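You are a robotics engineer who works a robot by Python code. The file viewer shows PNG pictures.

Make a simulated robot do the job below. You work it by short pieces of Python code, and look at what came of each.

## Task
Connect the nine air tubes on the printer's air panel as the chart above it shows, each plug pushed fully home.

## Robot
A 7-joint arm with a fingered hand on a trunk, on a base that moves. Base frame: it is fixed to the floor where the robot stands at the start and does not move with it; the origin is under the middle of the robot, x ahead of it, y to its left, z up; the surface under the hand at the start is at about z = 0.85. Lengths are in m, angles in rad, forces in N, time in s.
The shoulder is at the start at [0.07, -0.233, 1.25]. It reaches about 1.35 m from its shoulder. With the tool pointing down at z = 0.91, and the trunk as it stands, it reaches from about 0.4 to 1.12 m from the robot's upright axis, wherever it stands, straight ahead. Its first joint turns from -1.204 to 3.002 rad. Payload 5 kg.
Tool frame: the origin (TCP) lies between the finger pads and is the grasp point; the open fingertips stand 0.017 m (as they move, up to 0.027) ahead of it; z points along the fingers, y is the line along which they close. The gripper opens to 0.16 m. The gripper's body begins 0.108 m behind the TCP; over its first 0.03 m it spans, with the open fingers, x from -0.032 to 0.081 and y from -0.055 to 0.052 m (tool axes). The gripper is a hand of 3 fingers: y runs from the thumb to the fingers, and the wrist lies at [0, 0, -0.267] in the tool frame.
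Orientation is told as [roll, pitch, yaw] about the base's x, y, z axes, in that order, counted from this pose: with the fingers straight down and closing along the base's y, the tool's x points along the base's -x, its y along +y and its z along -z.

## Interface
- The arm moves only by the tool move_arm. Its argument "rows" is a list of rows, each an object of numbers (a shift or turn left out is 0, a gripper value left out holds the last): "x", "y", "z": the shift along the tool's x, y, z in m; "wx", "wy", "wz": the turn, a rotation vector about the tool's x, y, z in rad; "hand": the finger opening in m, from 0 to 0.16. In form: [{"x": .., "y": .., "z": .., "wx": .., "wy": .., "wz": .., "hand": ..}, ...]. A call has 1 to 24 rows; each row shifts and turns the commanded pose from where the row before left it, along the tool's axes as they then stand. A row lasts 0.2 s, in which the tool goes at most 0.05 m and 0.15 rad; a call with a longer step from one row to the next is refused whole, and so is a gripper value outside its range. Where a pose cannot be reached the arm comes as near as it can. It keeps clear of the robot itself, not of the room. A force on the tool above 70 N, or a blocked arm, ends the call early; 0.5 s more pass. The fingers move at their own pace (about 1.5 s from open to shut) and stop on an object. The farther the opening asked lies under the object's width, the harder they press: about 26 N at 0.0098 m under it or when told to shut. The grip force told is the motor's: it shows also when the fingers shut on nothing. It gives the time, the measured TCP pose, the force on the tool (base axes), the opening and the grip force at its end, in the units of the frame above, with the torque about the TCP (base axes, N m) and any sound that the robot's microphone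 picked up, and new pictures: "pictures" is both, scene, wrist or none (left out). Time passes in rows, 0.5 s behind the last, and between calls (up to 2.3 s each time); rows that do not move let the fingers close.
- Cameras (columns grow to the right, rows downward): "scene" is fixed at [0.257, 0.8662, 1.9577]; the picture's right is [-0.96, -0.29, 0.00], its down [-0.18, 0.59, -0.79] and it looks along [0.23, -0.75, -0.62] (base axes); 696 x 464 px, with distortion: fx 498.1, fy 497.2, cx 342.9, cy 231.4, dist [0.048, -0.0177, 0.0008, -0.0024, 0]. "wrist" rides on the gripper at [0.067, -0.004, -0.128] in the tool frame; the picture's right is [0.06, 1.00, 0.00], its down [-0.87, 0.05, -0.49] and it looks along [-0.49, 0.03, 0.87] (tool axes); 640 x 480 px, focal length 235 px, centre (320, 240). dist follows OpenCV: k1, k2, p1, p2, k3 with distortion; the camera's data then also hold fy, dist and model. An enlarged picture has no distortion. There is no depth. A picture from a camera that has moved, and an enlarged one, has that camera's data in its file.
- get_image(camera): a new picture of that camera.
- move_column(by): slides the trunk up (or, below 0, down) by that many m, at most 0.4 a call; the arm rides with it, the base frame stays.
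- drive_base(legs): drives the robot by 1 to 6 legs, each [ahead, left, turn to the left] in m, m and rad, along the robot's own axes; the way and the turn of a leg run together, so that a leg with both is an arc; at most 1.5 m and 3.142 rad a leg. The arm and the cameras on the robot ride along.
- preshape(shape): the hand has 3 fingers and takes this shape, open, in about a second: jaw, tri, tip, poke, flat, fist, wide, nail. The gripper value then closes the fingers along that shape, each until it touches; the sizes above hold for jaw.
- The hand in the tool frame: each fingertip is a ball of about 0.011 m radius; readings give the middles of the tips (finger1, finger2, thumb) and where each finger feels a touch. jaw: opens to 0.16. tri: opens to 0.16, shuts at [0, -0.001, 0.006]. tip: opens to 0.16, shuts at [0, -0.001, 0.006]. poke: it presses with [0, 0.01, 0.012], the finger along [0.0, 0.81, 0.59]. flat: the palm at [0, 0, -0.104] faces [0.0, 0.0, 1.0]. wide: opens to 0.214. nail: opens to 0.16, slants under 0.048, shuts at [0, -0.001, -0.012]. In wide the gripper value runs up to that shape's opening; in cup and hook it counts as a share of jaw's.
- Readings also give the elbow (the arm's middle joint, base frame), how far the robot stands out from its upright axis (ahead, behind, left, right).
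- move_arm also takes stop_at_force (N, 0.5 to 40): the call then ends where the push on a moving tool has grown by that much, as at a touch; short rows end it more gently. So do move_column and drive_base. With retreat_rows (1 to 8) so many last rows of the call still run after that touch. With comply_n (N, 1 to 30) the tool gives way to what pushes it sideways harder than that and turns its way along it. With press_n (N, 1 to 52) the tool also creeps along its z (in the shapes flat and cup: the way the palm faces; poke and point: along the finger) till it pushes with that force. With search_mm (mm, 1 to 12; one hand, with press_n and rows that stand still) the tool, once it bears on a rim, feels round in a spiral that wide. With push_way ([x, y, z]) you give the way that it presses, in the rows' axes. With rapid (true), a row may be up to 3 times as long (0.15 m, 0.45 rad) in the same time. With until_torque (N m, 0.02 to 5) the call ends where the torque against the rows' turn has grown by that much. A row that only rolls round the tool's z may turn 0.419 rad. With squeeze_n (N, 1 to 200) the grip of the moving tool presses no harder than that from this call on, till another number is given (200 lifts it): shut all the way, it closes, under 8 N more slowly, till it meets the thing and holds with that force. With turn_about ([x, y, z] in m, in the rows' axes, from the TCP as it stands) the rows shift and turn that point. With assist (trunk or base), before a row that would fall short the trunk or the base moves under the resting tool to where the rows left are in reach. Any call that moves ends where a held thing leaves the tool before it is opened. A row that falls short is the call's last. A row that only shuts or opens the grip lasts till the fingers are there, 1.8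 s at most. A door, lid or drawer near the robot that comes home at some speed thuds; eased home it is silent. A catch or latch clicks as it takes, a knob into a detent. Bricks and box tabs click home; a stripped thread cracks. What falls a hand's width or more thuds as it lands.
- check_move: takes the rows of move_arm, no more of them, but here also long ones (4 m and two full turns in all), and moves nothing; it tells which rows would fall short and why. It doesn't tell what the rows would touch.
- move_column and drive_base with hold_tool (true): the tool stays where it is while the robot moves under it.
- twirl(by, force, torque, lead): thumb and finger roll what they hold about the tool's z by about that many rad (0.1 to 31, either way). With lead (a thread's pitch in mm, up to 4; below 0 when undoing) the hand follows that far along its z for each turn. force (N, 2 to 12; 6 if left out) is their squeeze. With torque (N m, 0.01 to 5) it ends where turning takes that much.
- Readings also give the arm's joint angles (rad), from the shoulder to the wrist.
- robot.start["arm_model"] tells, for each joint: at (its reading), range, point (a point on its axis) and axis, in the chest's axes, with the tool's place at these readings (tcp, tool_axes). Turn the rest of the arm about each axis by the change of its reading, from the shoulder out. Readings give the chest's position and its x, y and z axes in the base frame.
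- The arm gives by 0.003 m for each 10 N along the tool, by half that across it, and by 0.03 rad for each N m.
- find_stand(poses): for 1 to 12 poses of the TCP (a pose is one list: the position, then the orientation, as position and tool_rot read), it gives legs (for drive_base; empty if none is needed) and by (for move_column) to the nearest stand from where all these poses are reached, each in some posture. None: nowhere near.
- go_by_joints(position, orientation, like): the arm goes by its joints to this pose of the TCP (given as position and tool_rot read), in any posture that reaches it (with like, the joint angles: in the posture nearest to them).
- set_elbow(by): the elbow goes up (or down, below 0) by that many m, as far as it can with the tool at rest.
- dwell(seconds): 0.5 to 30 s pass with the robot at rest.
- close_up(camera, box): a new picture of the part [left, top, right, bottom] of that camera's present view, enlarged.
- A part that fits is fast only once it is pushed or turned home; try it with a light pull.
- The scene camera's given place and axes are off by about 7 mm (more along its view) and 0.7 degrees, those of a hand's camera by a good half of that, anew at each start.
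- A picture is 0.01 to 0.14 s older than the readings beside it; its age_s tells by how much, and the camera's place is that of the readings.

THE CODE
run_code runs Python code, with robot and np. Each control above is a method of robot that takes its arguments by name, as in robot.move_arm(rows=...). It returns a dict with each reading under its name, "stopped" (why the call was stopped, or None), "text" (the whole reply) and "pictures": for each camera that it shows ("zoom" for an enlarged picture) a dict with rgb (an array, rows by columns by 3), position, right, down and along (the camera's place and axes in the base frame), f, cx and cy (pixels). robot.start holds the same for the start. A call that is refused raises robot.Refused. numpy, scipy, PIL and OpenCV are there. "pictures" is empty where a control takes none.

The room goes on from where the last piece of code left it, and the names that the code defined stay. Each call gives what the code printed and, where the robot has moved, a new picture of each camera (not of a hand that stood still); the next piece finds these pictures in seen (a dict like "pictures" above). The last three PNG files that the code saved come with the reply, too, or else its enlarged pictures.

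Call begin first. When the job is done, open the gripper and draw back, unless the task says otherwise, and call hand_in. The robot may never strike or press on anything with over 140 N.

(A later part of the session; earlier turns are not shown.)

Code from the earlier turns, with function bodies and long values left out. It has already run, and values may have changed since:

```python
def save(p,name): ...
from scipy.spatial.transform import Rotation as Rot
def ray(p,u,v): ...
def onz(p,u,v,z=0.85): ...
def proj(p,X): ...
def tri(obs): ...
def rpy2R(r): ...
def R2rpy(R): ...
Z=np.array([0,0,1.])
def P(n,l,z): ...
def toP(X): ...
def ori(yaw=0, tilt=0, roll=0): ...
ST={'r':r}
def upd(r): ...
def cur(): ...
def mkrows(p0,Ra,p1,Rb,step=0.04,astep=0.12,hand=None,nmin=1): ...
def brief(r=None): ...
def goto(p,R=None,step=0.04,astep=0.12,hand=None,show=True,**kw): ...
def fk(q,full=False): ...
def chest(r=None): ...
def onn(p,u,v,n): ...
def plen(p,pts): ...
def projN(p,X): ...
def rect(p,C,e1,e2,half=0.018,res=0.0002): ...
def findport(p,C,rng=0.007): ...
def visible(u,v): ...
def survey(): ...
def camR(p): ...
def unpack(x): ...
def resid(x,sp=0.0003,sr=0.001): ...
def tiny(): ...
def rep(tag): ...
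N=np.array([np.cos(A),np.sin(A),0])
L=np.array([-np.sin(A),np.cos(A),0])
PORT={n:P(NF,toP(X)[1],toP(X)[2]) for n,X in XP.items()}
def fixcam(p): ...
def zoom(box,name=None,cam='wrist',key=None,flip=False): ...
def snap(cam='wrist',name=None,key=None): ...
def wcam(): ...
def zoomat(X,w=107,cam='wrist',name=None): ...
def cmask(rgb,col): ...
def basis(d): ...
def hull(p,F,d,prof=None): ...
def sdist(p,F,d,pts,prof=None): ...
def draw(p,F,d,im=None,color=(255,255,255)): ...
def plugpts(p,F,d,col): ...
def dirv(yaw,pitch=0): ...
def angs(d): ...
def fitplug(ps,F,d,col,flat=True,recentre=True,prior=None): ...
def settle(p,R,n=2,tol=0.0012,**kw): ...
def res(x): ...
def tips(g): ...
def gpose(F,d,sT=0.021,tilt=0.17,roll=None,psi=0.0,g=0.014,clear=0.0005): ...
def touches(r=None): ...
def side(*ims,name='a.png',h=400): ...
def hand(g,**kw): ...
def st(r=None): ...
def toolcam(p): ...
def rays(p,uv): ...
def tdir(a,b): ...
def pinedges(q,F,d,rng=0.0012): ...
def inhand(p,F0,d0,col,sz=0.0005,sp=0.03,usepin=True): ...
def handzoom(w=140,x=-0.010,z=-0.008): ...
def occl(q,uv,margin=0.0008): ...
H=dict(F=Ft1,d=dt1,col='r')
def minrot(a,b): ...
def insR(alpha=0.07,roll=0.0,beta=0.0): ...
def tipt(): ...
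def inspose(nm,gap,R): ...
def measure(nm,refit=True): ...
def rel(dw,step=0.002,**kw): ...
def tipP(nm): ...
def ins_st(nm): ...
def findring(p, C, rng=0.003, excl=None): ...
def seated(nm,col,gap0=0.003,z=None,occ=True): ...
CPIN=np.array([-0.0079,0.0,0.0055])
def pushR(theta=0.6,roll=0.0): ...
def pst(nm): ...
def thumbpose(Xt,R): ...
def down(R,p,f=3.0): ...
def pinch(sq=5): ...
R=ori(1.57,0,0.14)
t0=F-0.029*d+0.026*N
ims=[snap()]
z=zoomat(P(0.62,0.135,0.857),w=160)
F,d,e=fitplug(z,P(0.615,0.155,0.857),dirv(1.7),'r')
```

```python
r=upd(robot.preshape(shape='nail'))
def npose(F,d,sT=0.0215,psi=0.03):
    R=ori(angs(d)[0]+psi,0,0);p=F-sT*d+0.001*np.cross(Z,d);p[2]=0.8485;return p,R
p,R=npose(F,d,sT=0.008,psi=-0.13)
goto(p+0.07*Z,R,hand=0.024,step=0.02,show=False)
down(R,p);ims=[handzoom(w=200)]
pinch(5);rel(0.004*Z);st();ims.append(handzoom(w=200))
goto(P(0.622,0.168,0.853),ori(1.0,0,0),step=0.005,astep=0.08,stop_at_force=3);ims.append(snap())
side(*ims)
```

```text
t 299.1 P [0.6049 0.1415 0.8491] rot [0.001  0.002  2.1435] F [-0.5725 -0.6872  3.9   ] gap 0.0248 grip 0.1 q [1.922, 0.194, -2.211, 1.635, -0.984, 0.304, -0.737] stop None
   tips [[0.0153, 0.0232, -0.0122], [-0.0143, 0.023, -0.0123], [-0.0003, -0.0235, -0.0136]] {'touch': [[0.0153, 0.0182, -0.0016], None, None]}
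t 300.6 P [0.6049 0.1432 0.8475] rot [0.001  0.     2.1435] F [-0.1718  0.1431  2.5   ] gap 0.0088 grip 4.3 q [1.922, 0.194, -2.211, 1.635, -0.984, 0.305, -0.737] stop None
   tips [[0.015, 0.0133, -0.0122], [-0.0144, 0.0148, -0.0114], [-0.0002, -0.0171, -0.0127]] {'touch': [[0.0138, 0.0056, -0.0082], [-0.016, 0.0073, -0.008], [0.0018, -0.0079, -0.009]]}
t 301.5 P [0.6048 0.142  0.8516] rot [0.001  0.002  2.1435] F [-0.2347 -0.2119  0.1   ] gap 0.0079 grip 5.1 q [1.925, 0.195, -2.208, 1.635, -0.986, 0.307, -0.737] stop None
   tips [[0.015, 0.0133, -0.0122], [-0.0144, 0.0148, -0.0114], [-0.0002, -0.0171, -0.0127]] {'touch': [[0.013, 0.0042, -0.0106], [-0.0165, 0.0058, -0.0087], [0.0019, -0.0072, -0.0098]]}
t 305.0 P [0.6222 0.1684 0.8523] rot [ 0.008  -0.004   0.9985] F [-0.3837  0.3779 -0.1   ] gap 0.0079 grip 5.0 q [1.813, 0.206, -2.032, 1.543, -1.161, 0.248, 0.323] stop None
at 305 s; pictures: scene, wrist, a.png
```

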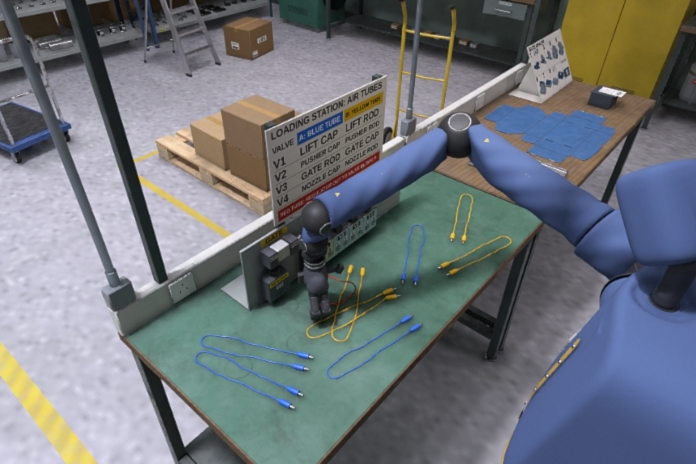

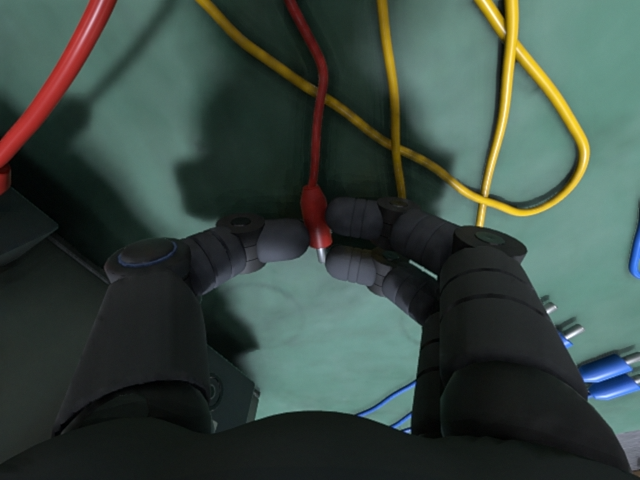

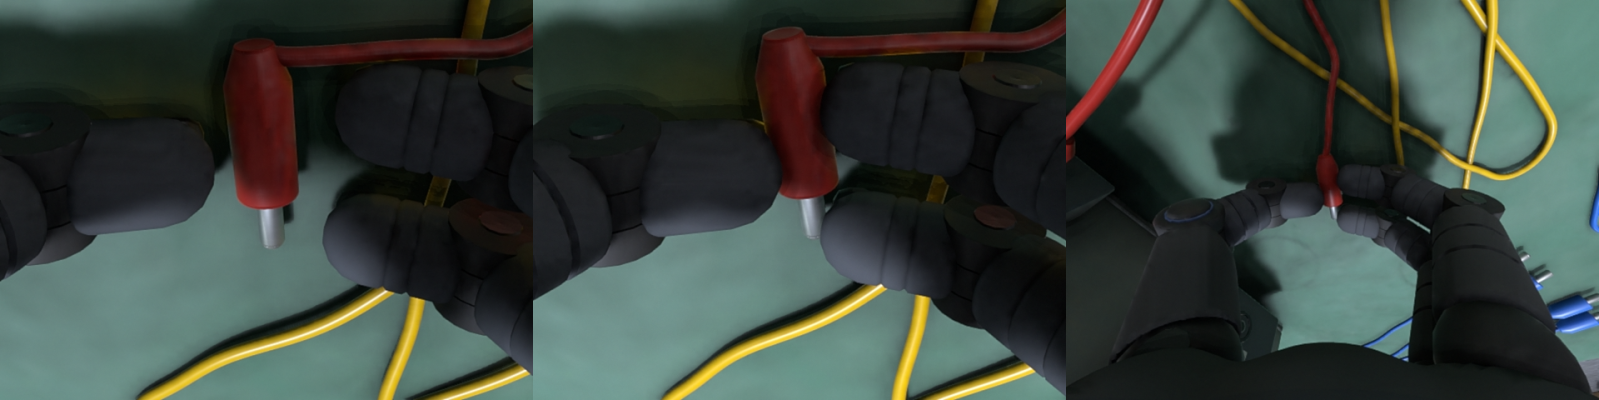

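```python
goto(P(0.645,0.18,0.851),ori(0.85,0,0),step=0.005,astep=0.08,stop_at_force=3)
r=upd(robot.move_arm(rows=[dict(z=0)]*3,press_n=2))
hand(0.026);rel(0.003*Z)
tp,tR=cur();F=tp+tR@[-0.006,0,0];F[2]=0.8565;d=tR@tdir(0.13,0)
z=handzoom(w=140,x=0.005);F,d,e=fitplug(z,F,d,'r',recentre=False);print(toP(F),angs(d),e);ims=[draw(z,F,d)]
p,R=npose(F,d)
goto(p+0.003*Z,R,step=0.004,astep=0.05);settle(p+0.003*Z,R)
goto(p-0.004*Z,R,step=0.002,stop_at_force=3);r=upd(robot.move_arm(rows=[dict(z=0)]*2,press_n=3))
def lift(col,dz=0.016,sq=14):
    p0,Ra=cur();r=goto(p0+dz*Z,Ra,step=0.008,show=False)
    r=upd(robot.move_arm(rows=[dict(hand=0.0)]+[dict(z=0)]*3,squeeze_n=sq));st()
    z=handzoom(w=116);F_,d_,im,e=inhand(z,np.array([-0.0215,-0.001,-0.0085]),tdir(-0.04,0),col,sz=0.001,sp=0.04);print('inhand',F_*1000,d_,e)
    H.update(F=F_,d=d_,col=col);return im
pinch(5);ims.append(lift('r'));side(*ims)
```

```text
t 306.7 P [0.647  0.1798 0.8518] rot [-0.006  -0.001   0.8505] F [ 0.0287 -0.3149 -0.1   ] gap 0.0079 grip 4.8 q [1.792, 0.168, -2.018, 1.457, -1.19, 0.251, 0.428] stop None
[0.6471 0.1811 0.8565] (np.float64(1.2409490630132634), np.float64(0.0)) 0.07437865885815177
t 312.4 P [0.6403 0.1604 0.8519] rot [ 0.003  -0.004   1.2705] F [-0.6641 -0.7273 -0.4   ] gap 0.0242 grip 0.2 q [1.827, 0.194, -2.07, 1.504, -1.136, 0.276, 0.026] stop None
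t 314.9 P [0.6407 0.1619 0.8488] rot [-0.004  -0.001   1.2685] F [ 0.71   -0.1259  3.6   ] gap 0.0262 grip 0.0 q [1.831, 0.185, -2.084, 1.501, -1.124, 0.278, 0.031] stop stopped in row 4: the force on the tool changed by as much as was asked; the commanded pose now lies on the row's line, as far along as the tool got
t 317.2 P [0.641  0.1624 0.8484] rot [-0.004   0.      1.2685] F [ 0.2405 -0.5497  2.7   ] gap 0.0087 grip 5.8 q [1.831, 0.183, -2.084, 1.499, -1.124, 0.278, 0.031] stop None
   tips [[0.0151, 0.0094, -0.0118], [-0.0152, 0.0141, -0.0114], [-0.0001, -0.0195, -0.0129]] {'touch': [[0.0129, 0.0056, -0.0065], [-0.0155, 0.0097, -0.0066], [0.0009, -0.0114, -0.0091]]}
t 319.2 P [0.6397 0.1604 0.8635] rot [-0.004  -0.001   1.2685] F [ 0.166   0.6184 -0.4   ] gap 0.006 grip 14.1 q [1.848, 0.19, -2.073, 1.508, -1.138, 0.288, 0.031] stop None
   tips [[0.0151, 0.0094, -0.0118], [-0.015, 0.013, -0.0121], [-0.0003, -0.0172, -0.0145]] {'touch': [[0.012, 0.002, -0.0101], [-0.0153, 0.0067, -0.0092], [-0.0001, -0.0085, -0.0113]]}
inhand [-20.946    0.0328  -7.9786] [-0.9976  0.061  -0.0314] 0.1130192626676873
at 319 s; pictures: scene, wrist, a.png
```

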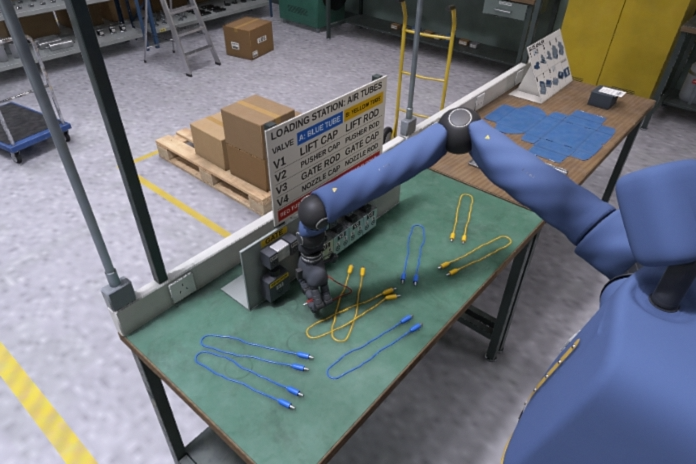

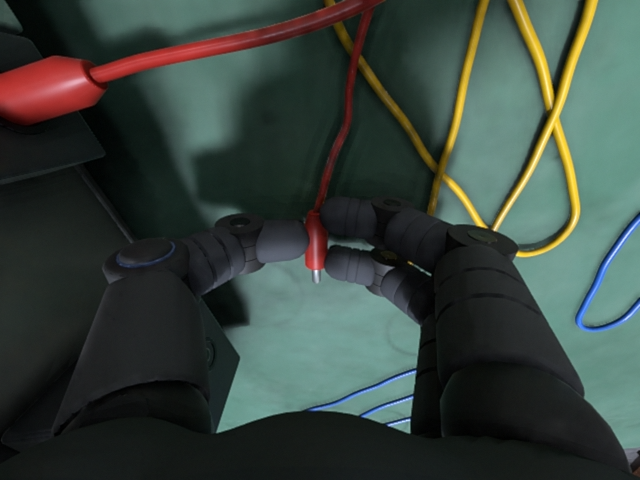

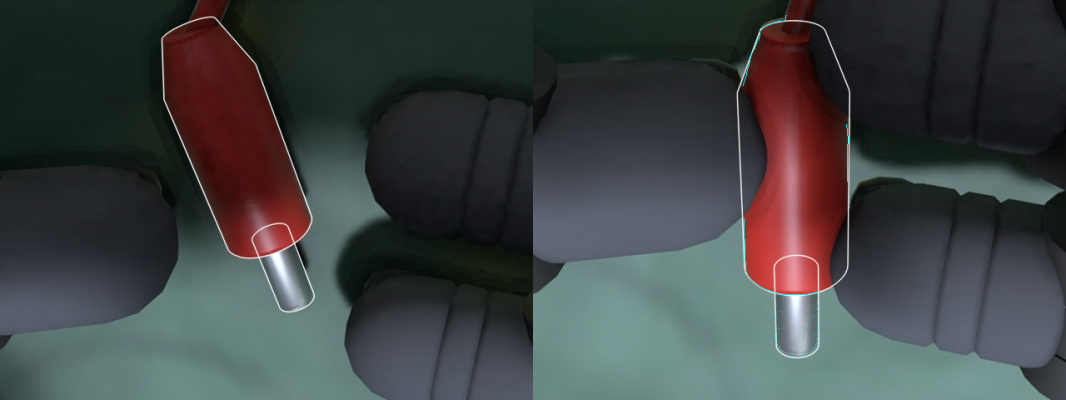

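```python
def insR(tilt=0.075,roll=0.0,ky=1.0):
    d0=H['d'].copy();d0[2]=0;d0[1]*=ky;d0/=np.linalg.norm(d0)
    return ori(0,0,roll)@Rot.from_euler('y',-tilt).as_matrix()@minrot(d0,np.array([-1.,0,0]))
def lineup(nm,R):
    goto(inspose(nm,0.010,R),R,step=0.005,stop_at_force=3,show=False);settle(inspose(nm,0.010,R),R)
    for i in range(3):
        a,b,s,im=measure(nm)
        m=(a*np.array(1.0)+b)/2 if s>6 else b
        if s>6: m=m+0.3*((a-b)@L)*L
        e=m-(m@N)*N
        if np.linalg.norm(e)<0.0006 or i==2: break
        rel(m-0.009*N)
    H['m']=m
    return im
def feed(nm,depth=0.0075,fmax=6):
    m=H['m'];rel(m-0.002*N,stop_at_force=3);ins_st(nm);adv=-0.002
    for i in range(12):
        s=min(0.003,depth+0.0015-adv);r=rel(s*N,step=0.001,stop_at_force=5);adv+=s;ins_st(nm)
        if r['stopped'] or toP(r['force'])[0]<-fmax or tipP(nm)[0]>depth*1000 or adv>=depth+0.0014: break
R=insR(0.075,0,ky=0.7)
goto(P(0.64,0.18,0.885),ori(1.0,0,0),step=0.008,stop_at_force=3,show=False)
goto(inspose('OUT',0.035,R),R,step=0.008,astep=0.08,stop_at_force=3)
im=lineup('OUT',R)
side(im,zoomat(P(0.66,0.16,0.9),w=116,cam='scene'),h=460)
```

```text
t 324.2 P [0.6585 0.2141 0.8907] rot [ 0.006  -0.072  -0.0405] F [-0.2119  0.2347  0.    ] gap 0.006 grip 14.2 q [1.81, 0.138, -1.951, 1.442, -1.232, 0.204, 1.339] stop None
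inhand [-21.2584  -0.3758  -7.8209] [-0.9982  0.0503 -0.0332] 0.161 shift [-0.3124 -0.4086  0.1577]
score 11.2 img port-tip [ 9.5402 -1.1719 -0.4459] abs port-tip [ 9.5402 -0.2435  0.5603] dir [0.9939 0.0084 0.1099]
inhand [-21.3613  -0.3629  -7.6889] [-0.9981  0.0512 -0.0355] 0.154 shift [-0.1028  0.0129  0.132 ]
score 10.4 img port-tip [ 9.1628  1.0242 -0.1565] abs port-tip [9.1628 0.7905 0.8835] dir [0.9936 0.009  0.1126]
inhand [-21.4822  -0.3482  -7.5498] [-0.998   0.0513 -0.0362] 0.154 shift [-0.1209  0.0147  0.1392]
score 8.0 img port-tip [ 8.6979 -1.2896 -0.2729] abs port-tip [ 8.6979 -0.7037  0.3042] dir [0.9936 0.0092 0.1125]
at 327 s; pictures: scene, wrist, a.png
```

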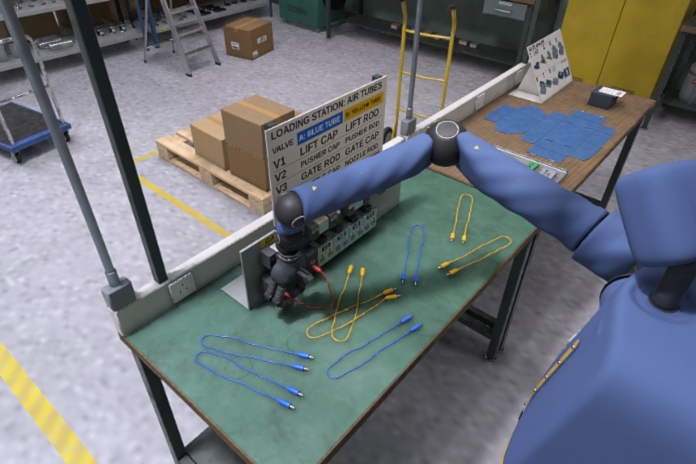

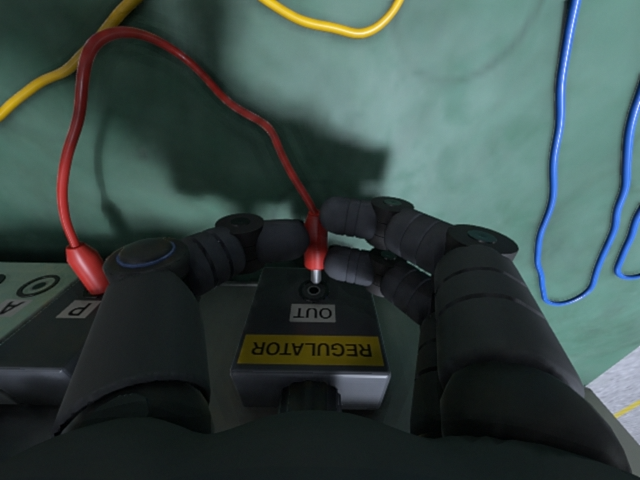

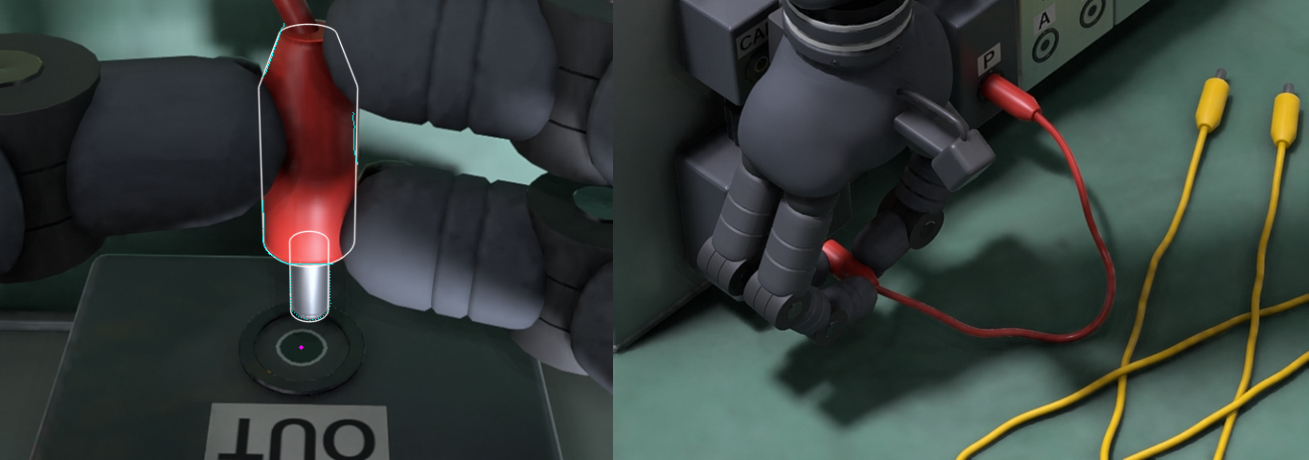

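```python
m=H['m'];H['m']=(m@N)*N+0.5*(m-(m@N)*N)
feed('OUT',depth=0.007)
side(handzoom(w=150,x=-0.02),zoomat(PORT['OUT']+0.05*Z-0.02*N,w=116,cam='scene'),h=400)
```

```text
tip-port [-1.2 -0.5 -1.2] F [-0.2  0.1 -0.2] T [0. 0. 0.] grip 14.3 gap 0.006 {'touch': [[0.0116, 0.0023, -0.0097], [-0.0164, 0.0061, -0.0102], [0.0003, -0.0078, -0.0107]]} None
tip-port [ 1.5 -0.3  1.6] F [-0.4  0.  -0.5] T [-0.01 -0.01  0.  ] grip 14.3 gap 0.006 {'touch': [[0.0122, 0.0022, -0.01], [-0.0167, 0.0055, -0.0102], [-0.0001, -0.0082, -0.0117]]} None
tip-port [ 5.1 -0.6  0.4] F [-3.2  0.3  0. ] T [ 0.   -0.05  0.  ] grip 14.1 gap 0.0055 {'touch': [[0.0112, 0.0021, -0.0106], [-0.0152, 0.0053, -0.0096], [-0.0005, -0.0081, -0.011]]} None
tip-port [ 6.  -0.1  0.2] F [-4.9 -0.3  0.5] T [ 0.02 -0.05 -0.04] grip 13.7 gap 0.0055 {'touch': [[0.0128, 0.0019, -0.0104], [-0.0151, 0.0051, -0.0102], [-0.0004, -0.0074, -0.0118]]} None
tip-port [ 6.7 -0.1  1. ] F [-4.4  0.9  0.4] T [-0.04 -0.04  0.05] grip 14.2 gap 0.0055 {'touch': [[0.0126, 0.0028, -0.0097], [-0.0155, 0.0055, -0.0098], [0.0005, -0.0078, -0.0113]]} None
at 332 s; pictures: scene, wrist, a.png
```

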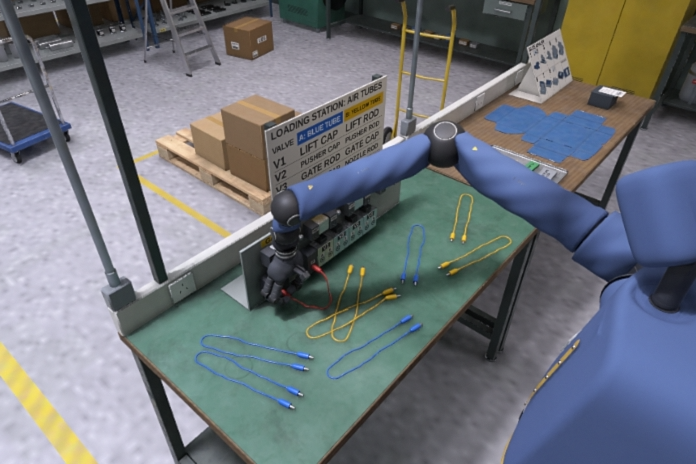

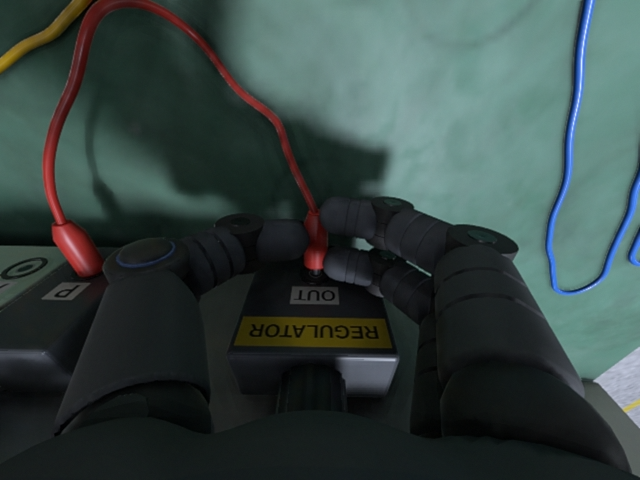

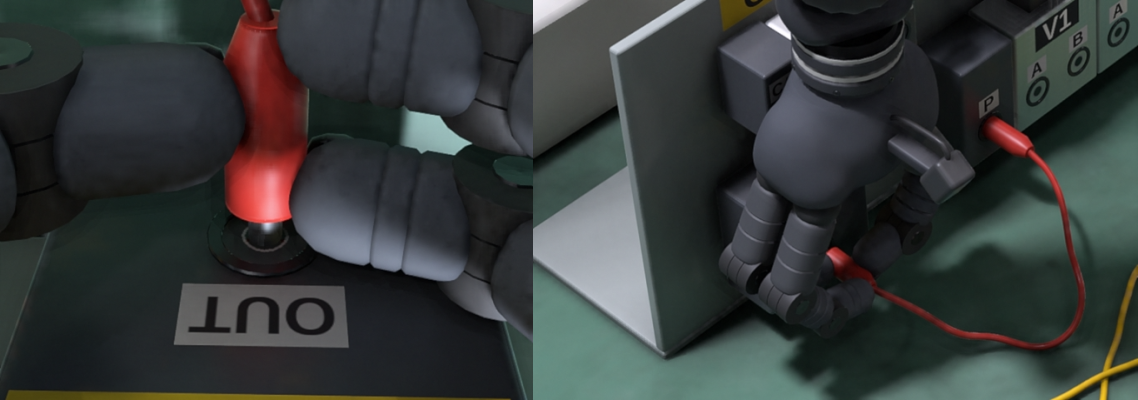

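```python
def letgo(nm,g=0.024,up=0.035):
    r=upd(robot.move_arm(rows=[dict(hand=0.0)]+[dict(z=0)]*2,squeeze_n=5))
    hand(g);ins_st(nm)
    tp,tR=cur();r=rel(-up*tR[:,2]-0.006*N,step=0.006,stop_at_force=4)
    if r['stopped']: print('letgo stopped',r['stopped'])
def hover2(nm,col,theta=0.9,roll=0.0,via=None):
    R2=pushR(theta,roll);H['R2']=R2
    tp,tR=cur();rel(-0.03*tR[:,2]-0.04*N,step=0.012,stop_at_force=4)
    Rm=pushR(0.6,roll);goto(PORT[nm]-0.12*N+0.09*Z,Rm,step=0.02,show=False)
    upd(robot.preshape(shape='jaw'));hand(0.034)
    tg=PORT[nm]-0.03*N-R2@CPIN-0.035*R2[:,2]+0.012*Z
    goto(tg,R2,step=0.012,stop_at_force=4)
    g,Fs,ds,im=seated(nm,col,gap0=0.006);H.update(Fs=Fs,ds=ds,g=g);return im
r=rel(0.002*N,step=0.001,stop_at_force=6);ins_st('OUT')
letgo('OUT');im=hover2('OUT','r')
side(im,zoomat(PORT['OUT']+0.02*Z-0.04*N,w=116,cam='scene'),h=400)
```

```text
tip-port [ 8.8 -0.5  0.6] F [-8.4  0.3  0.2] T [-0.02 -0.12  0.07] grip 14.0 gap 0.0055 {'touch': [[0.0118, 0.0023, -0.0094], [-0.0152, 0.0055, -0.0097], [-0.0001, -0.0082, -0.0104]]} None
tip-port [7.4 1.1 0.5] F [-0.5 -0.2  0. ] T [ 0.01 -0.03 -0.02] grip 0.1 gap 0.025 {} None
t 349.9 P [0.6618 0.2081 0.932 ] rot [-0.467  -0.806   0.6155] F [0.063 0.355 0.4  ] gap 0.0331 grip 0.1 q [1.963, 0.082, -2.189, 1.918, -1.096, -0.705, 1.403] stop None
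OUT gap mm 6.48 yaw,pitch [-0.002  0.087] ring off [ 0.  -0.1  0.1] ring score 4.7 n 348
at 350 s; pictures: scene, wrist, a.png
```

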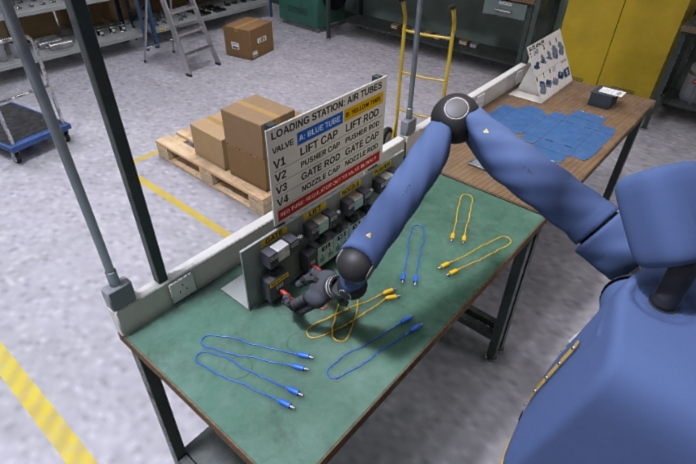

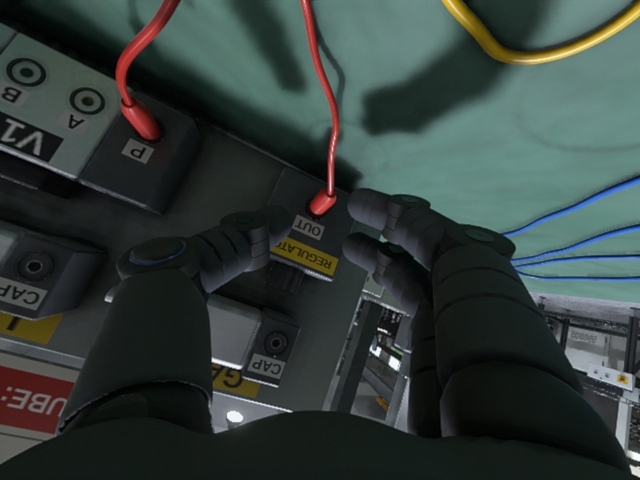

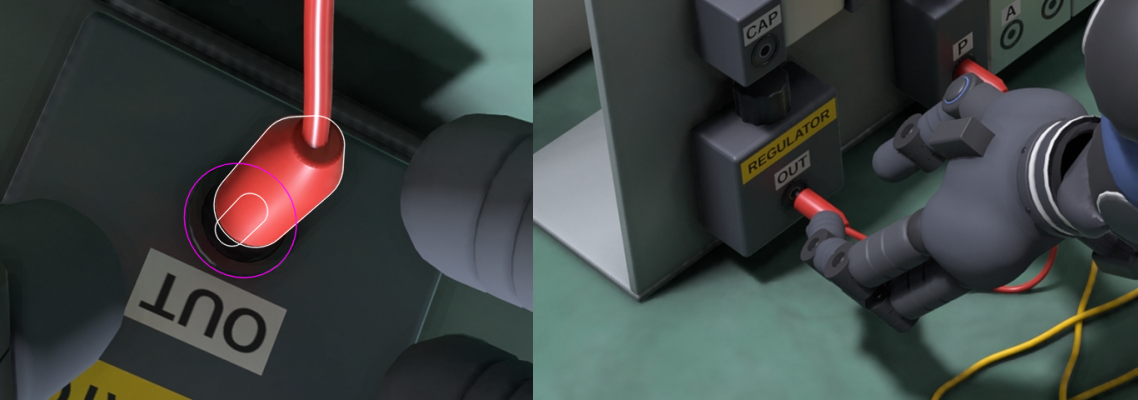

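```python
def pst(nm):
    r=ST['r'];tp,tR=cur();print('pinch',np.round(toP(tp+tR@CPIN-PORT[nm])*1000,1),'F',np.round(toP(r['force']),1),'T',np.round(toP(r['wrist_torque']),2),'grip',r['grip_force'],'gap',r['finger_gap'],[None if t is None else np.round(np.array(t)*1000).astype(int).tolist() for t in r.get('touch',[])],r.get('heard',''),(r['stopped'] or '')[:30])
def grip2(nm,s=0.021):
    R2=H['R2'];Cw=H['Fs']-s*H['ds'];tgt=Cw-R2@(CPIN+[0,0,-0.0005])
    goto(tgt-0.012*R2[:,2]+0.004*Z,R2,step=0.005,stop_at_force=3,hand=0.028,show=False);settle(tgt-0.012*R2[:,2]+0.004*Z,R2,stop_at_force=3)
    r=goto(tgt,R2,step=0.003,stop_at_force=3,show=False);pst(nm)
    if r['stopped']: return False
    r=upd(robot.move_arm(rows=[dict(hand=0.0)]+[dict(z=0)]*4,squeeze_n=5));pst(nm)
    t=r.get('touch',[None]*3)
    return t[1] is not None and t[2] is not None
def push2(nm,fmax=34):
    tp,tR=cur();e=toP(tp+tR@CPIN-PORT[nm]);rel(-0.6*e[2]*Z-0.6*e[1]*L)
    r=upd(robot.move_arm(rows=[dict(hand=0.0)]+[dict(z=0)]*3,squeeze_n=200));pst(nm)
    snap_=False;adv=0
    for i in range(22):
        f=toP(ST['r']['force']);s=0.003 if f[0]>-12 else 0.0015
        lat=np.clip(f[1]*0.00015,-0.0005,0.0005)*L*(abs(f[1])>1.2)+np.clip(f[2]*0.00015,-0.0005,0.0005)*Z*(abs(f[2])>1.2)
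        r=rel(s*N+lat,step=0.00075,stop_at_force=15);adv+=s;pst(nm)
        if 'snap' in str(r.get('heard','')): snap_=True;break
        if toP(r['force'])[0]<-fmax or adv>0.03: break
    return snap_
def unload(nm,pull=4):
    for i in range(14):
        f=toP(ST['r']['force'])[0]
        if f>pull: break
        r=rel(-(0.003 if f<-10 else 0.0013)*N,step=0.001)
    pst(nm);rel(0.001*N,step=0.001)
    hand(0.026)
    tp,tR=cur();r=rel(-0.035*tR[:,2]+0.012*Z,step=0.005,stop_at_force=5)
    if r['stopped']: print(r['stopped'])
ok=grip2('OUT');ims=[zoomat(PORT['OUT']-0.025*N,w=140)]
if ok:
    s=push2('OUT');print('snap',s);ims.append(zoomat(PORT['OUT']-0.025*N,w=140))
    if s:
        unload('OUT');ims.append(seated('OUT','r')[3])
side(*ims)
```

```text
pinch [-25.9   1.4  -2.5] F [0.2 0.4 0.2] T [ 0.01  0.01 -0.01] grip 0.0 gap 0.0262 []  
pinch [-26.1   1.2  -2.7] F [0.4 0.7 0. ] T [-0.03  0.01  0.02] grip 4.5 gap 0.0055 [None, [-13, 6, 6], [-5, -6, 4]]  
pinch [-26.2   0.3  -1.4] F [ 2.7  1.2 -1.3] T [ 0.02 -0.    0.03] grip 26.0 gap 0.0029 [None, [-12, 7, 5], [-3, -4, 3]]  
pinch [-25.8   0.5  -1.2] F [ 0.1  0.3 -0.9] T [0.02 0.03 0.08] grip 26.2 gap 0.0029 [None, [-13, 9, 5], [-3, -5, 2]]  
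pinch [-25.4  -0.2  -1.3] F [-8.4 -0.4  0.2] T [ 0.06 -0.06  0.09] grip 26.1 gap 0.0034 [None, [-12, 8, 5], [-3, -4, 2]]  
pinch [-24.1  -0.6  -1.9] F [-13.6  -1.3   0.3] T [ 0.   -0.11  0.09] grip 26.2 gap 0.0038 [None, [-14, 8, 5], [-3, -4, 3]]  
pinch [-23.7   0.   -3.3] F [-17.3  -2.9   0. ] T [ 0.01 -0.09  0.15] grip 25.9 gap 0.004 [None, [-13, 8, 5], [-3, -4, 2]]  
pinch [-22.8  -0.8  -1.7] F [-17.6  -3.2  -1.1] T [ 0.03 -0.04  0.14] grip 26.4 gap 0.0044 [None, [-12, 9, 4], [-2, -3, 2]]  
pinch [-23.1  -2.2  -3.1] F [-20.   -0.5  -0.7] T [-0.   -0.09  0.16] grip 25.8 gap 0.0045 [None, [-13, 9, 4], [-2, -2, 1]]  
pinch [-22.5  -2.4  -2.8] F [-22.2  -1.3  -0.7] T [-0.03 -0.07  0.21] grip 25.9 gap 0.0046 [None, [-14, 9, 5], [-2, -3, 1]]  
pinch [-21.4  -2.   -1.9] F [-24.1  -3.1  -1.3] T [ 0.02 -0.08  0.19] grip 25.3 gap 0.0046 [None, [-13, 9, 6], [-2, -3, 1]]  
pinch [-18.   -2.5  -2.4] F [-20.6  -3.   -2.8] T [-0.02 -0.06  0.13] grip 25.1 gap 0.0046 [None, [-13, 7, 5], [-2, -3, 2]]  
pinch [-16.5  -1.2  -2.8] F [-22.3  -3.1  -1.9] T [-0.03 -0.09  0.17] grip 26.2 gap 0.0047 [None, [-14, 7, 5], [-2, -4, 1]]  
pinch [-15.6  -1.3  -4. ] F [-21.5  -1.8  -2.8] T [ 0.01 -0.07  0.21] grip 26.1 gap 0.0045 [None, [-13, 8, 5], [-2, -2, 1]]  
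pinch [-15.1  -1.8  -3.6] F [-23.1  -1.7  -0.1] T [ 0.02 -0.09  0.24] grip 25.9 gap 0.0044 [None, [-15, 9, 7], [-2, -2, 1]]  
pinch [-15.   -1.8  -3.6] F [-27.9  -2.3   0.2] T [ 0.04 -0.11  0.32] grip 25.4 gap 0.0045 [None, [-16, 10, 9], [-2, -2, 1]]  
pinch [-14.8  -1.9  -3.7] F [-32.   -2.   -1.3] T [-0.02 -0.08  0.41] grip 25.9 gap 0.0049 [None, [-17, 10, 10], [-2, -2, 0]]  
pinch [-14.6  -1.8  -3.9] F [-32.6  -0.3   0.6] T [ 0.06 -0.14  0.46] grip 26.0 gap 0.0051 [None, [-17, 10, 12], [-2, -2, 1]]  
pinch [-13.9  -2.4  -5. ] F [-35.6  -1.   -0.9] T [ 0.06 -0.14  0.58] grip 26.2 gap 0.0056 [None, [-18, 10, 12], [-1, -2, 1]]  
snap False
at 371 s; pictures: scene, wrist, a.png
```

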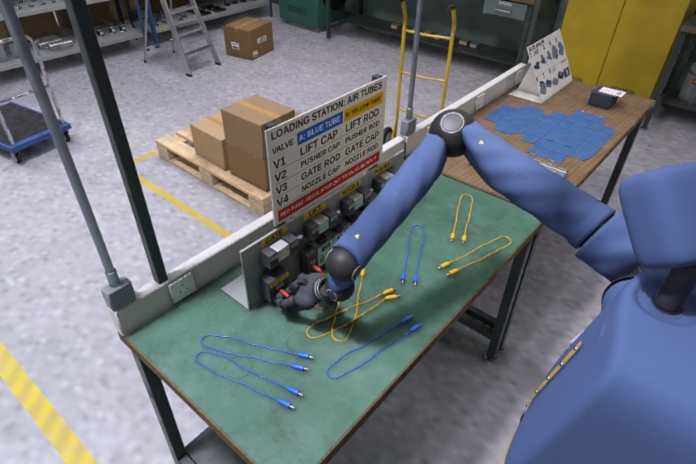

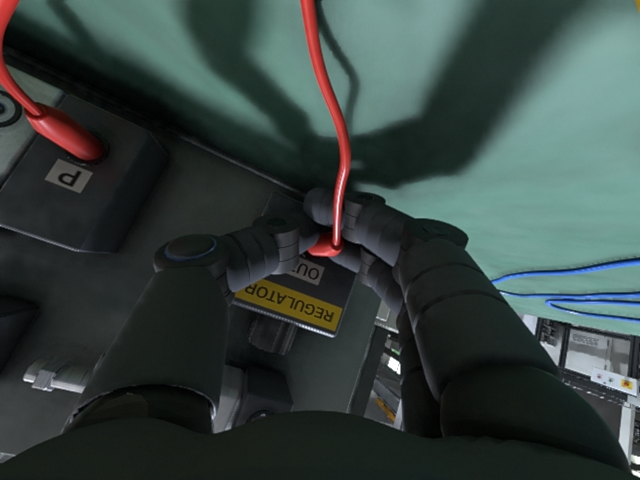

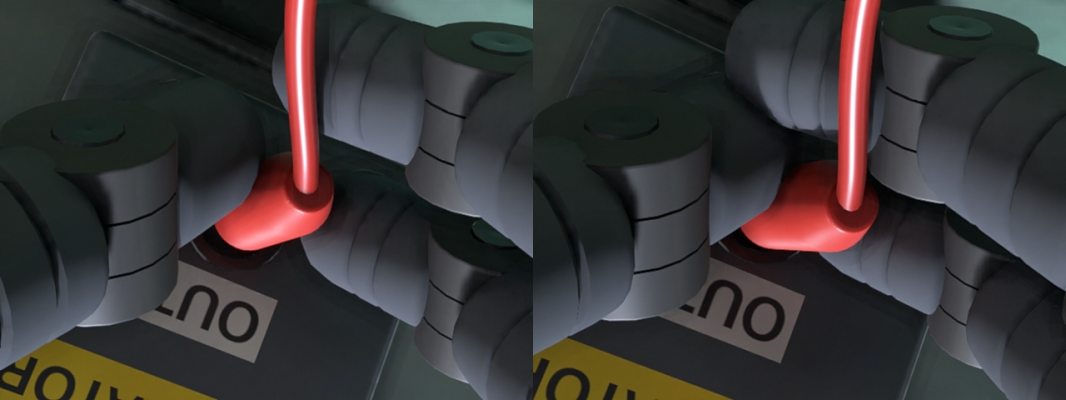

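```python
unload('OUT',pull=-1.5)
g,Fs,ds,im=seated('OUT','r',gap0=0.004);H.update(Fs=Fs,ds=ds,g=g)
side(im,zoomat(PORT['OUT']-0.01*N,w=60,cam='scene'),h=440)
```

```text
pinch [-16.1  -3.5  -4.6] F [-0.3  2.8  0.7] T [-0.01 -0.01  0.12] grip 25.5 gap 0.004 [None, [-13, 8, 5], [0, -3, 2]]  
OUT gap mm 5.96 yaw,pitch [-0.034  0.006] ring off [-0.  -1.1  1.1] ring score 6.0 n 300
at 380 s; pictures: scene, wrist, a.png
```

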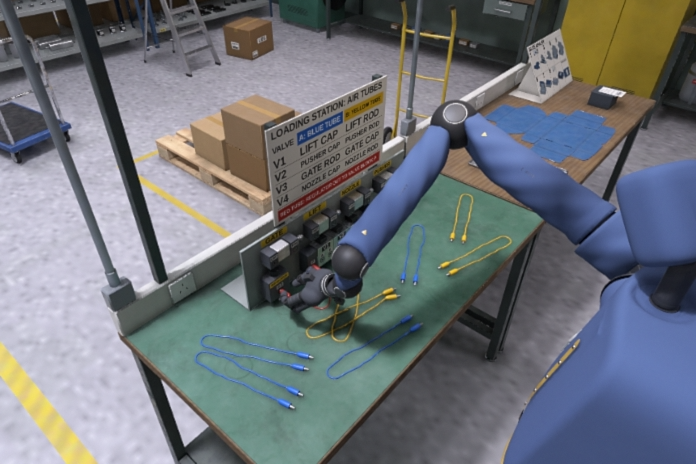

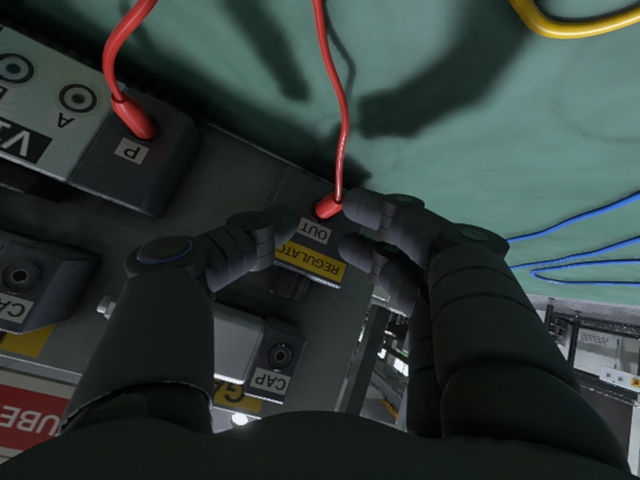

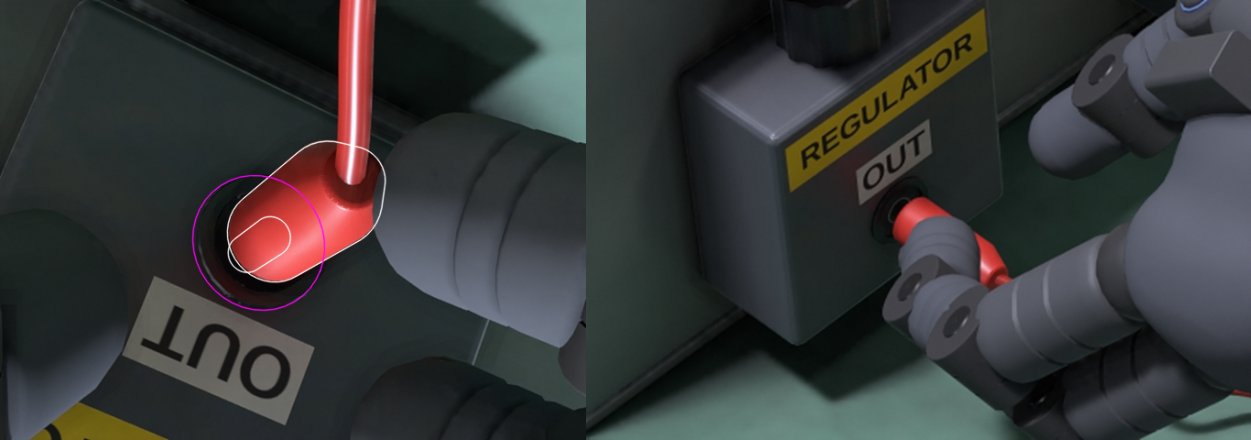

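```python
H['Fs']=PORT['OUT']-0.006*N;H['ds']=dirv(-0.01,0.015)
ok=grip2('OUT',s=0.032);ims=[zoomat(PORT['OUT']-0.025*N,w=140)]
if ok:
    s=push2('OUT',fmax=38);print('snap',s);ims.append(zoomat(PORT['OUT']-0.025*N,w=140))
    if s:
        unload('OUT',pull=-1);ims.append(seated('OUT','r')[3])
side(*ims)
```

```text
pinch [-39.3   0.5  -0.9] F [ 0.2 -0.1 -0.9] T [ 0.01 -0.01  0.  ] grip 0.0 gap 0.0282 []  
pinch [-39.4   0.7  -1.1] F [-0.5  0.2 -0.2] T [-0.02  0.    0.  ] grip 3.2 gap 0.0 [None, [-12, 5, 8], [-7, -5, 7]]  
pinch [-38.9   0.3  -0.5] F [ 0.5 -1.   0.4] T [ 0.04 -0.    0.01] grip 15.9 gap 0.0 [None, [-13, 5, 9], [-7, -3, 6]]  
pinch [-36.3  -0.3  -0.5] F [-6.4  0.1  0. ] T [-0.01 -0.01  0.13] grip 26.5 gap 0.0 [None, [-13, 7, 8], [-6, -2, 5]]  
pinch [-35.9   0.1  -1. ] F [-10.5  -0.9   0.3] T [ 0.01 -0.04  0.12] grip 25.8 gap 0.0 [None, [-14, 7, 8], [-5, -2, 5]]  
pinch [-35.5  -1.5  -0.5] F [-18.3  -2.6  -0.2] T [ 0.01 -0.05  0.2 ] grip 25.8 gap 0.0 [None, [-13, 6, 8], [-7, -2, 5]]  
pinch [-35.2  -1.6  -0.8] F [-21.7  -3.    0.5] T [ 0.02 -0.05  0.18] grip 26.3 gap 0.0 [None, [-13, 8, 8], [-5, -2, 5]]  
pinch [-35.   -1.1  -1.3] F [-24.3  -0.8   1.3] T [-0.01 -0.11  0.24] grip 25.8 gap 0.0 [None, [-13, 8, 8], [-4, -2, 4]]  
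pinch [-34.7  -1.2  -1.3] F [-27.1  -2.4  -0.6] T [-0.01 -0.06  0.3 ] grip 25.7 gap 0.0 [None, [-13, 9, 7], [-5, -1, 4]]  
pinch [-33.9  -1.2  -1.9] F [-28.4  -3.6   0.4] T [ 0.03 -0.1   0.29] grip 26.2 gap 0.0 [None, [-14, 9, 7], [-6, -1, 4]]  
pinch [-33.4  -1.3  -2.3] F [-32.5  -5.    1.1] T [ 0.03 -0.12  0.29] grip 25.9 gap 0.0 [None, [-14, 9, 7], [-5, 0, 4]]  
pinch [-33.3  -2.3  -1.4] F [-33.4  -4.    0. ] T [-0.01 -0.1   0.31] grip 26.0 gap 0.0 [None, [-14, 9, 7], [-5, -1, 4]]  
pinch [-33.   -2.5  -1.6] F [-36.3  -4.5   0. ] T [ 0.01 -0.07  0.33] grip 25.6 gap 0.0004 [None, [-14, 10, 8], [-5, 0, 4]]  
pinch [-32.9  -2.4  -1.3] F [-40.6  -3.3  -0.1] T [ 0.02 -0.11  0.46] grip 25.6 gap 0.0008 [None, [-14, 10, 7], [-5, -1, 3]]  
snap False
at 396 s; pictures: scene, wrist, a.png
```

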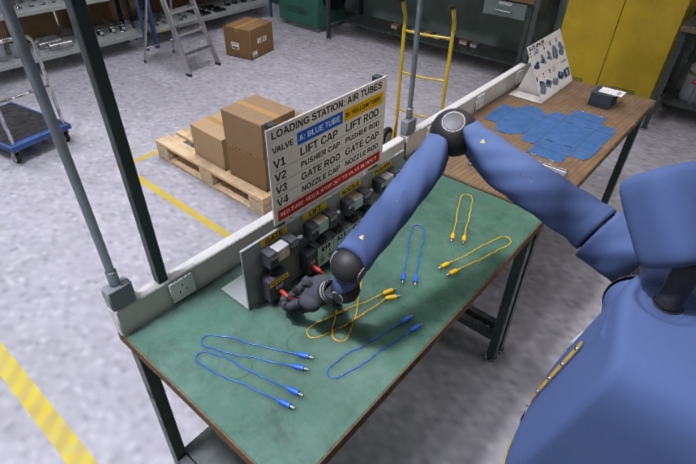

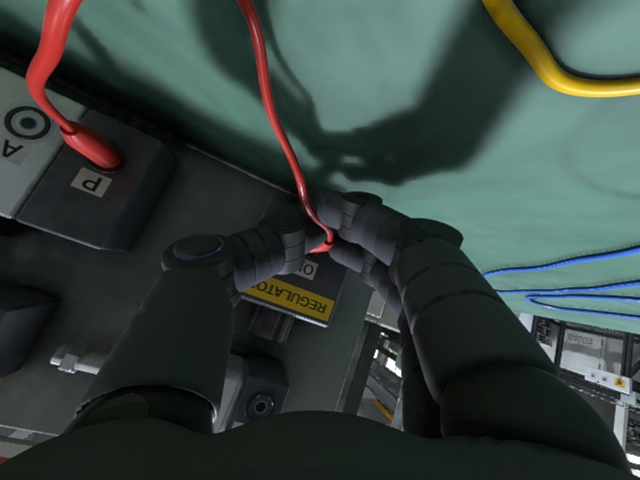

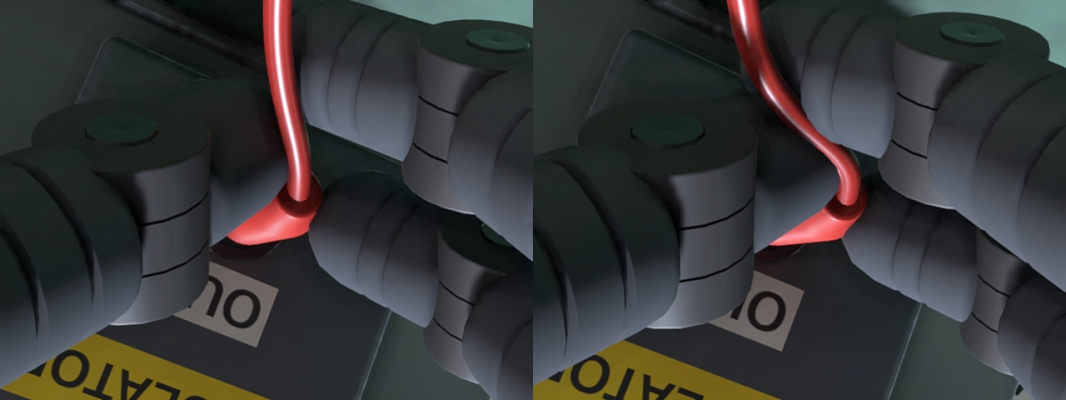

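```python
def mid(nm):
    r=ST['r'];t=r.get('touch',[None]*3);tp,tR=cur()
    c=(np.array(t[1])+np.array(t[2]))/2 if (t[1] is not None and t[2] is not None) else CPIN
    return toP(tp+tR@c-PORT[nm])
def pst(nm):
    r=ST['r'];print('mid',np.round(mid(nm)*1000,1),'F',np.round(toP(r['force']),1),'grip',r['grip_force'],'gap',r['finger_gap'],[None if t is None else np.round(np.array(t)*1000).astype(int).tolist() for t in r.get('touch',[])],r.get('heard',''),(r['stopped'] or '')[:30])
pst('OUT')
for i in range(6):
    if toP(ST['r']['force'])[0]>-12: break
    rel(-0.003*N,step=0.001);pst('OUT')
for i in range(4):
    e=mid('OUT');rel(-0.6*e[1]*L-0.6*e[2]*Z,step=0.0005);pst('OUT')
for i in range(6):
    e=mid('OUT');r=rel(0.0015*N-0.4*e[1]*L-0.4*e[2]*Z,step=0.0005,stop_at_force=15);pst('OUT')
    if r.get('heard') or toP(r['force'])[0]<-27: break
side(zoomat(PORT['OUT']-0.025*N,w=107),zoomat(PORT['OUT']-0.01*N,w=60,cam='scene'),h=440)
```

```text
mid [-33.8   2.7  -1.6] F [-40.6  -3.3  -0.1] grip 25.6 gap 0.0008 [None, [-14, 10, 7], [-5, -1, 3]]  
mid [-33.7   3.   -1.5] F [-32.   -1.9  -0.1] grip 26.1 gap 0.0008 [None, [-15, 10, 7], [-5, 0, 3]]  
mid [-34.4   2.2  -1.6] F [-24.4  -0.1   1.3] grip 26.1 gap 0.0007 [None, [-14, 9, 7], [-5, 0, 2]]  
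mid [-33.2   2.6  -1.2] F [-16.6  -2.2  -0.4] grip 25.6 gap 0.0007 [None, [-14, 10, 7], [-4, 0, 4]]  
mid [-33.4   2.4  -1.5] F [-10.1   1.2   1.8] grip 25.6 gap 0.0002 [None, [-14, 10, 8], [-4, 0, 4]]  
mid [-35.9   1.9  -3. ] F [-10.7   1.9   0.1] grip 26.1 gap 0.0001 [None, [-14, 10, 8], [-4, -1, 4]]  
mid [-35.3  -0.1  -1.9] F [-9.7  3.5  0. ] grip 26.1 gap 0.0001 [None, [-14, 10, 8], [-3, 0, 4]]  
mid [-34.9   0.4  -2. ] F [-9.6  2.4 -0.7] grip 25.8 gap 0.0001 [None, [-14, 10, 8], [-3, 0, 5]]  
mid [-33.4   0.6  -1.3] F [-9.1  2.8 -3.7] grip 26.0 gap 0.0001 [None, [-14, 11, 10], [-2, 0, 5]]  
mid [-34.8   0.5  -0.9] F [-13.1   3.2  -3.4] grip 25.9 gap 0.0001 [None, [-12, 11, 9], [-3, 1, 3]]  
mid [-33.3   1.1  -0.5] F [-15.    2.1  -3.6] grip 25.3 gap 0.0001 [None, [-12, 11, 9], [-4, 1, 4]]  
mid [-34.    1.3   0.1] F [-18.8   3.8  -3. ] grip 25.9 gap 0.0001 [None, [-13, 11, 9], [-4, 1, 4]]  
mid [-34.1   1.4  -0. ] F [-21.8   3.   -3.8] grip 25.9 gap 0.0001 [None, [-13, 12, 8], [-4, 1, 4]]  
mid [-29.2   0.2   1.6] F [-20.8   2.9  -2.9] grip 25.2 gap 0.0001 [None, [-14, 10, 8], [-4, 1, 4]] snap
at 409 s; pictures: scene, wrist, a.png
```

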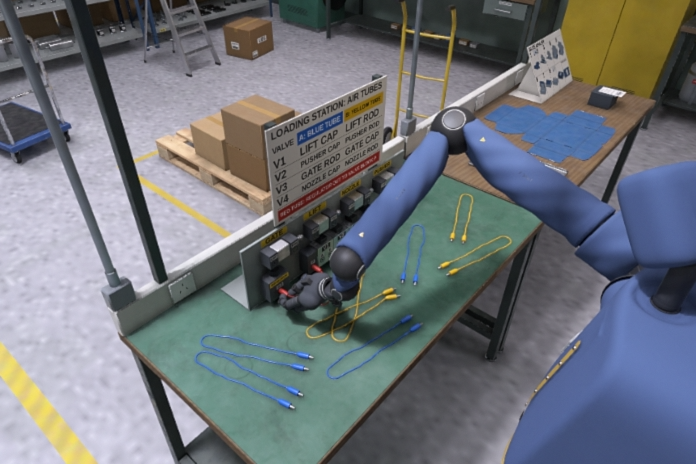

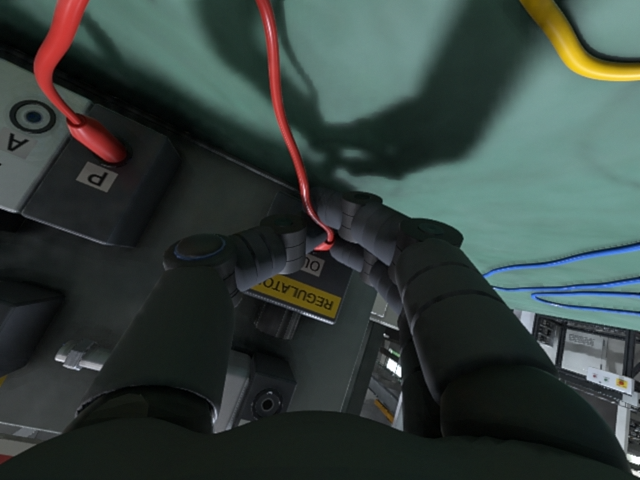

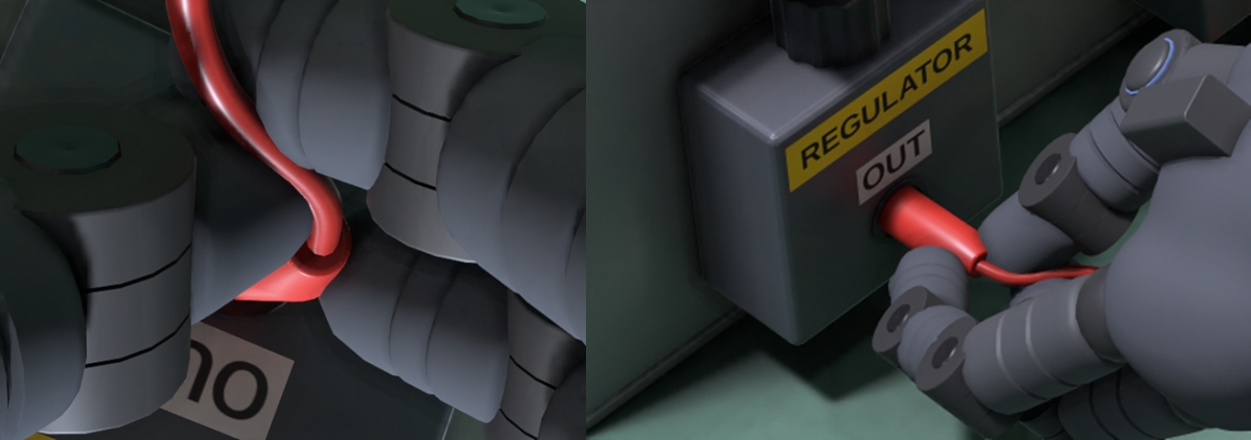

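```python
unload('OUT',pull=-1);im=seated('OUT','r')[3]
goto(P(0.56,0.2,1.02),ori(0,0.3),step=0.02,show=False);hand(0.16)
goto(P(0.60,0.30,1.05),ori(0,0.0),step=0.03)
side(im,snap(),h=400)
```

```text
mid [-32.7  -1.4   0.4] F [-1.   4.5 -3.4] grip 25.8 gap 0.0001 [None, [-13, 11, 10], [-2, 0, 4]]  
OUT gap mm 1.42 yaw,pitch [ 0.01  -0.015] ring off [-0.  -0.4  0.2] ring score 5.5 n 329
t 421.0 P [0.6016 0.2993 1.0512] rot [0.001  0.004  0.0015] F [0.5382 0.0172 0.    ] gap 0.1595 grip 0.0 q [2.082, -0.002, -2.005, 1.44, -1.208, 0.56, 1.421] stop None
at 421 s; pictures: scene, wrist, a.png
```

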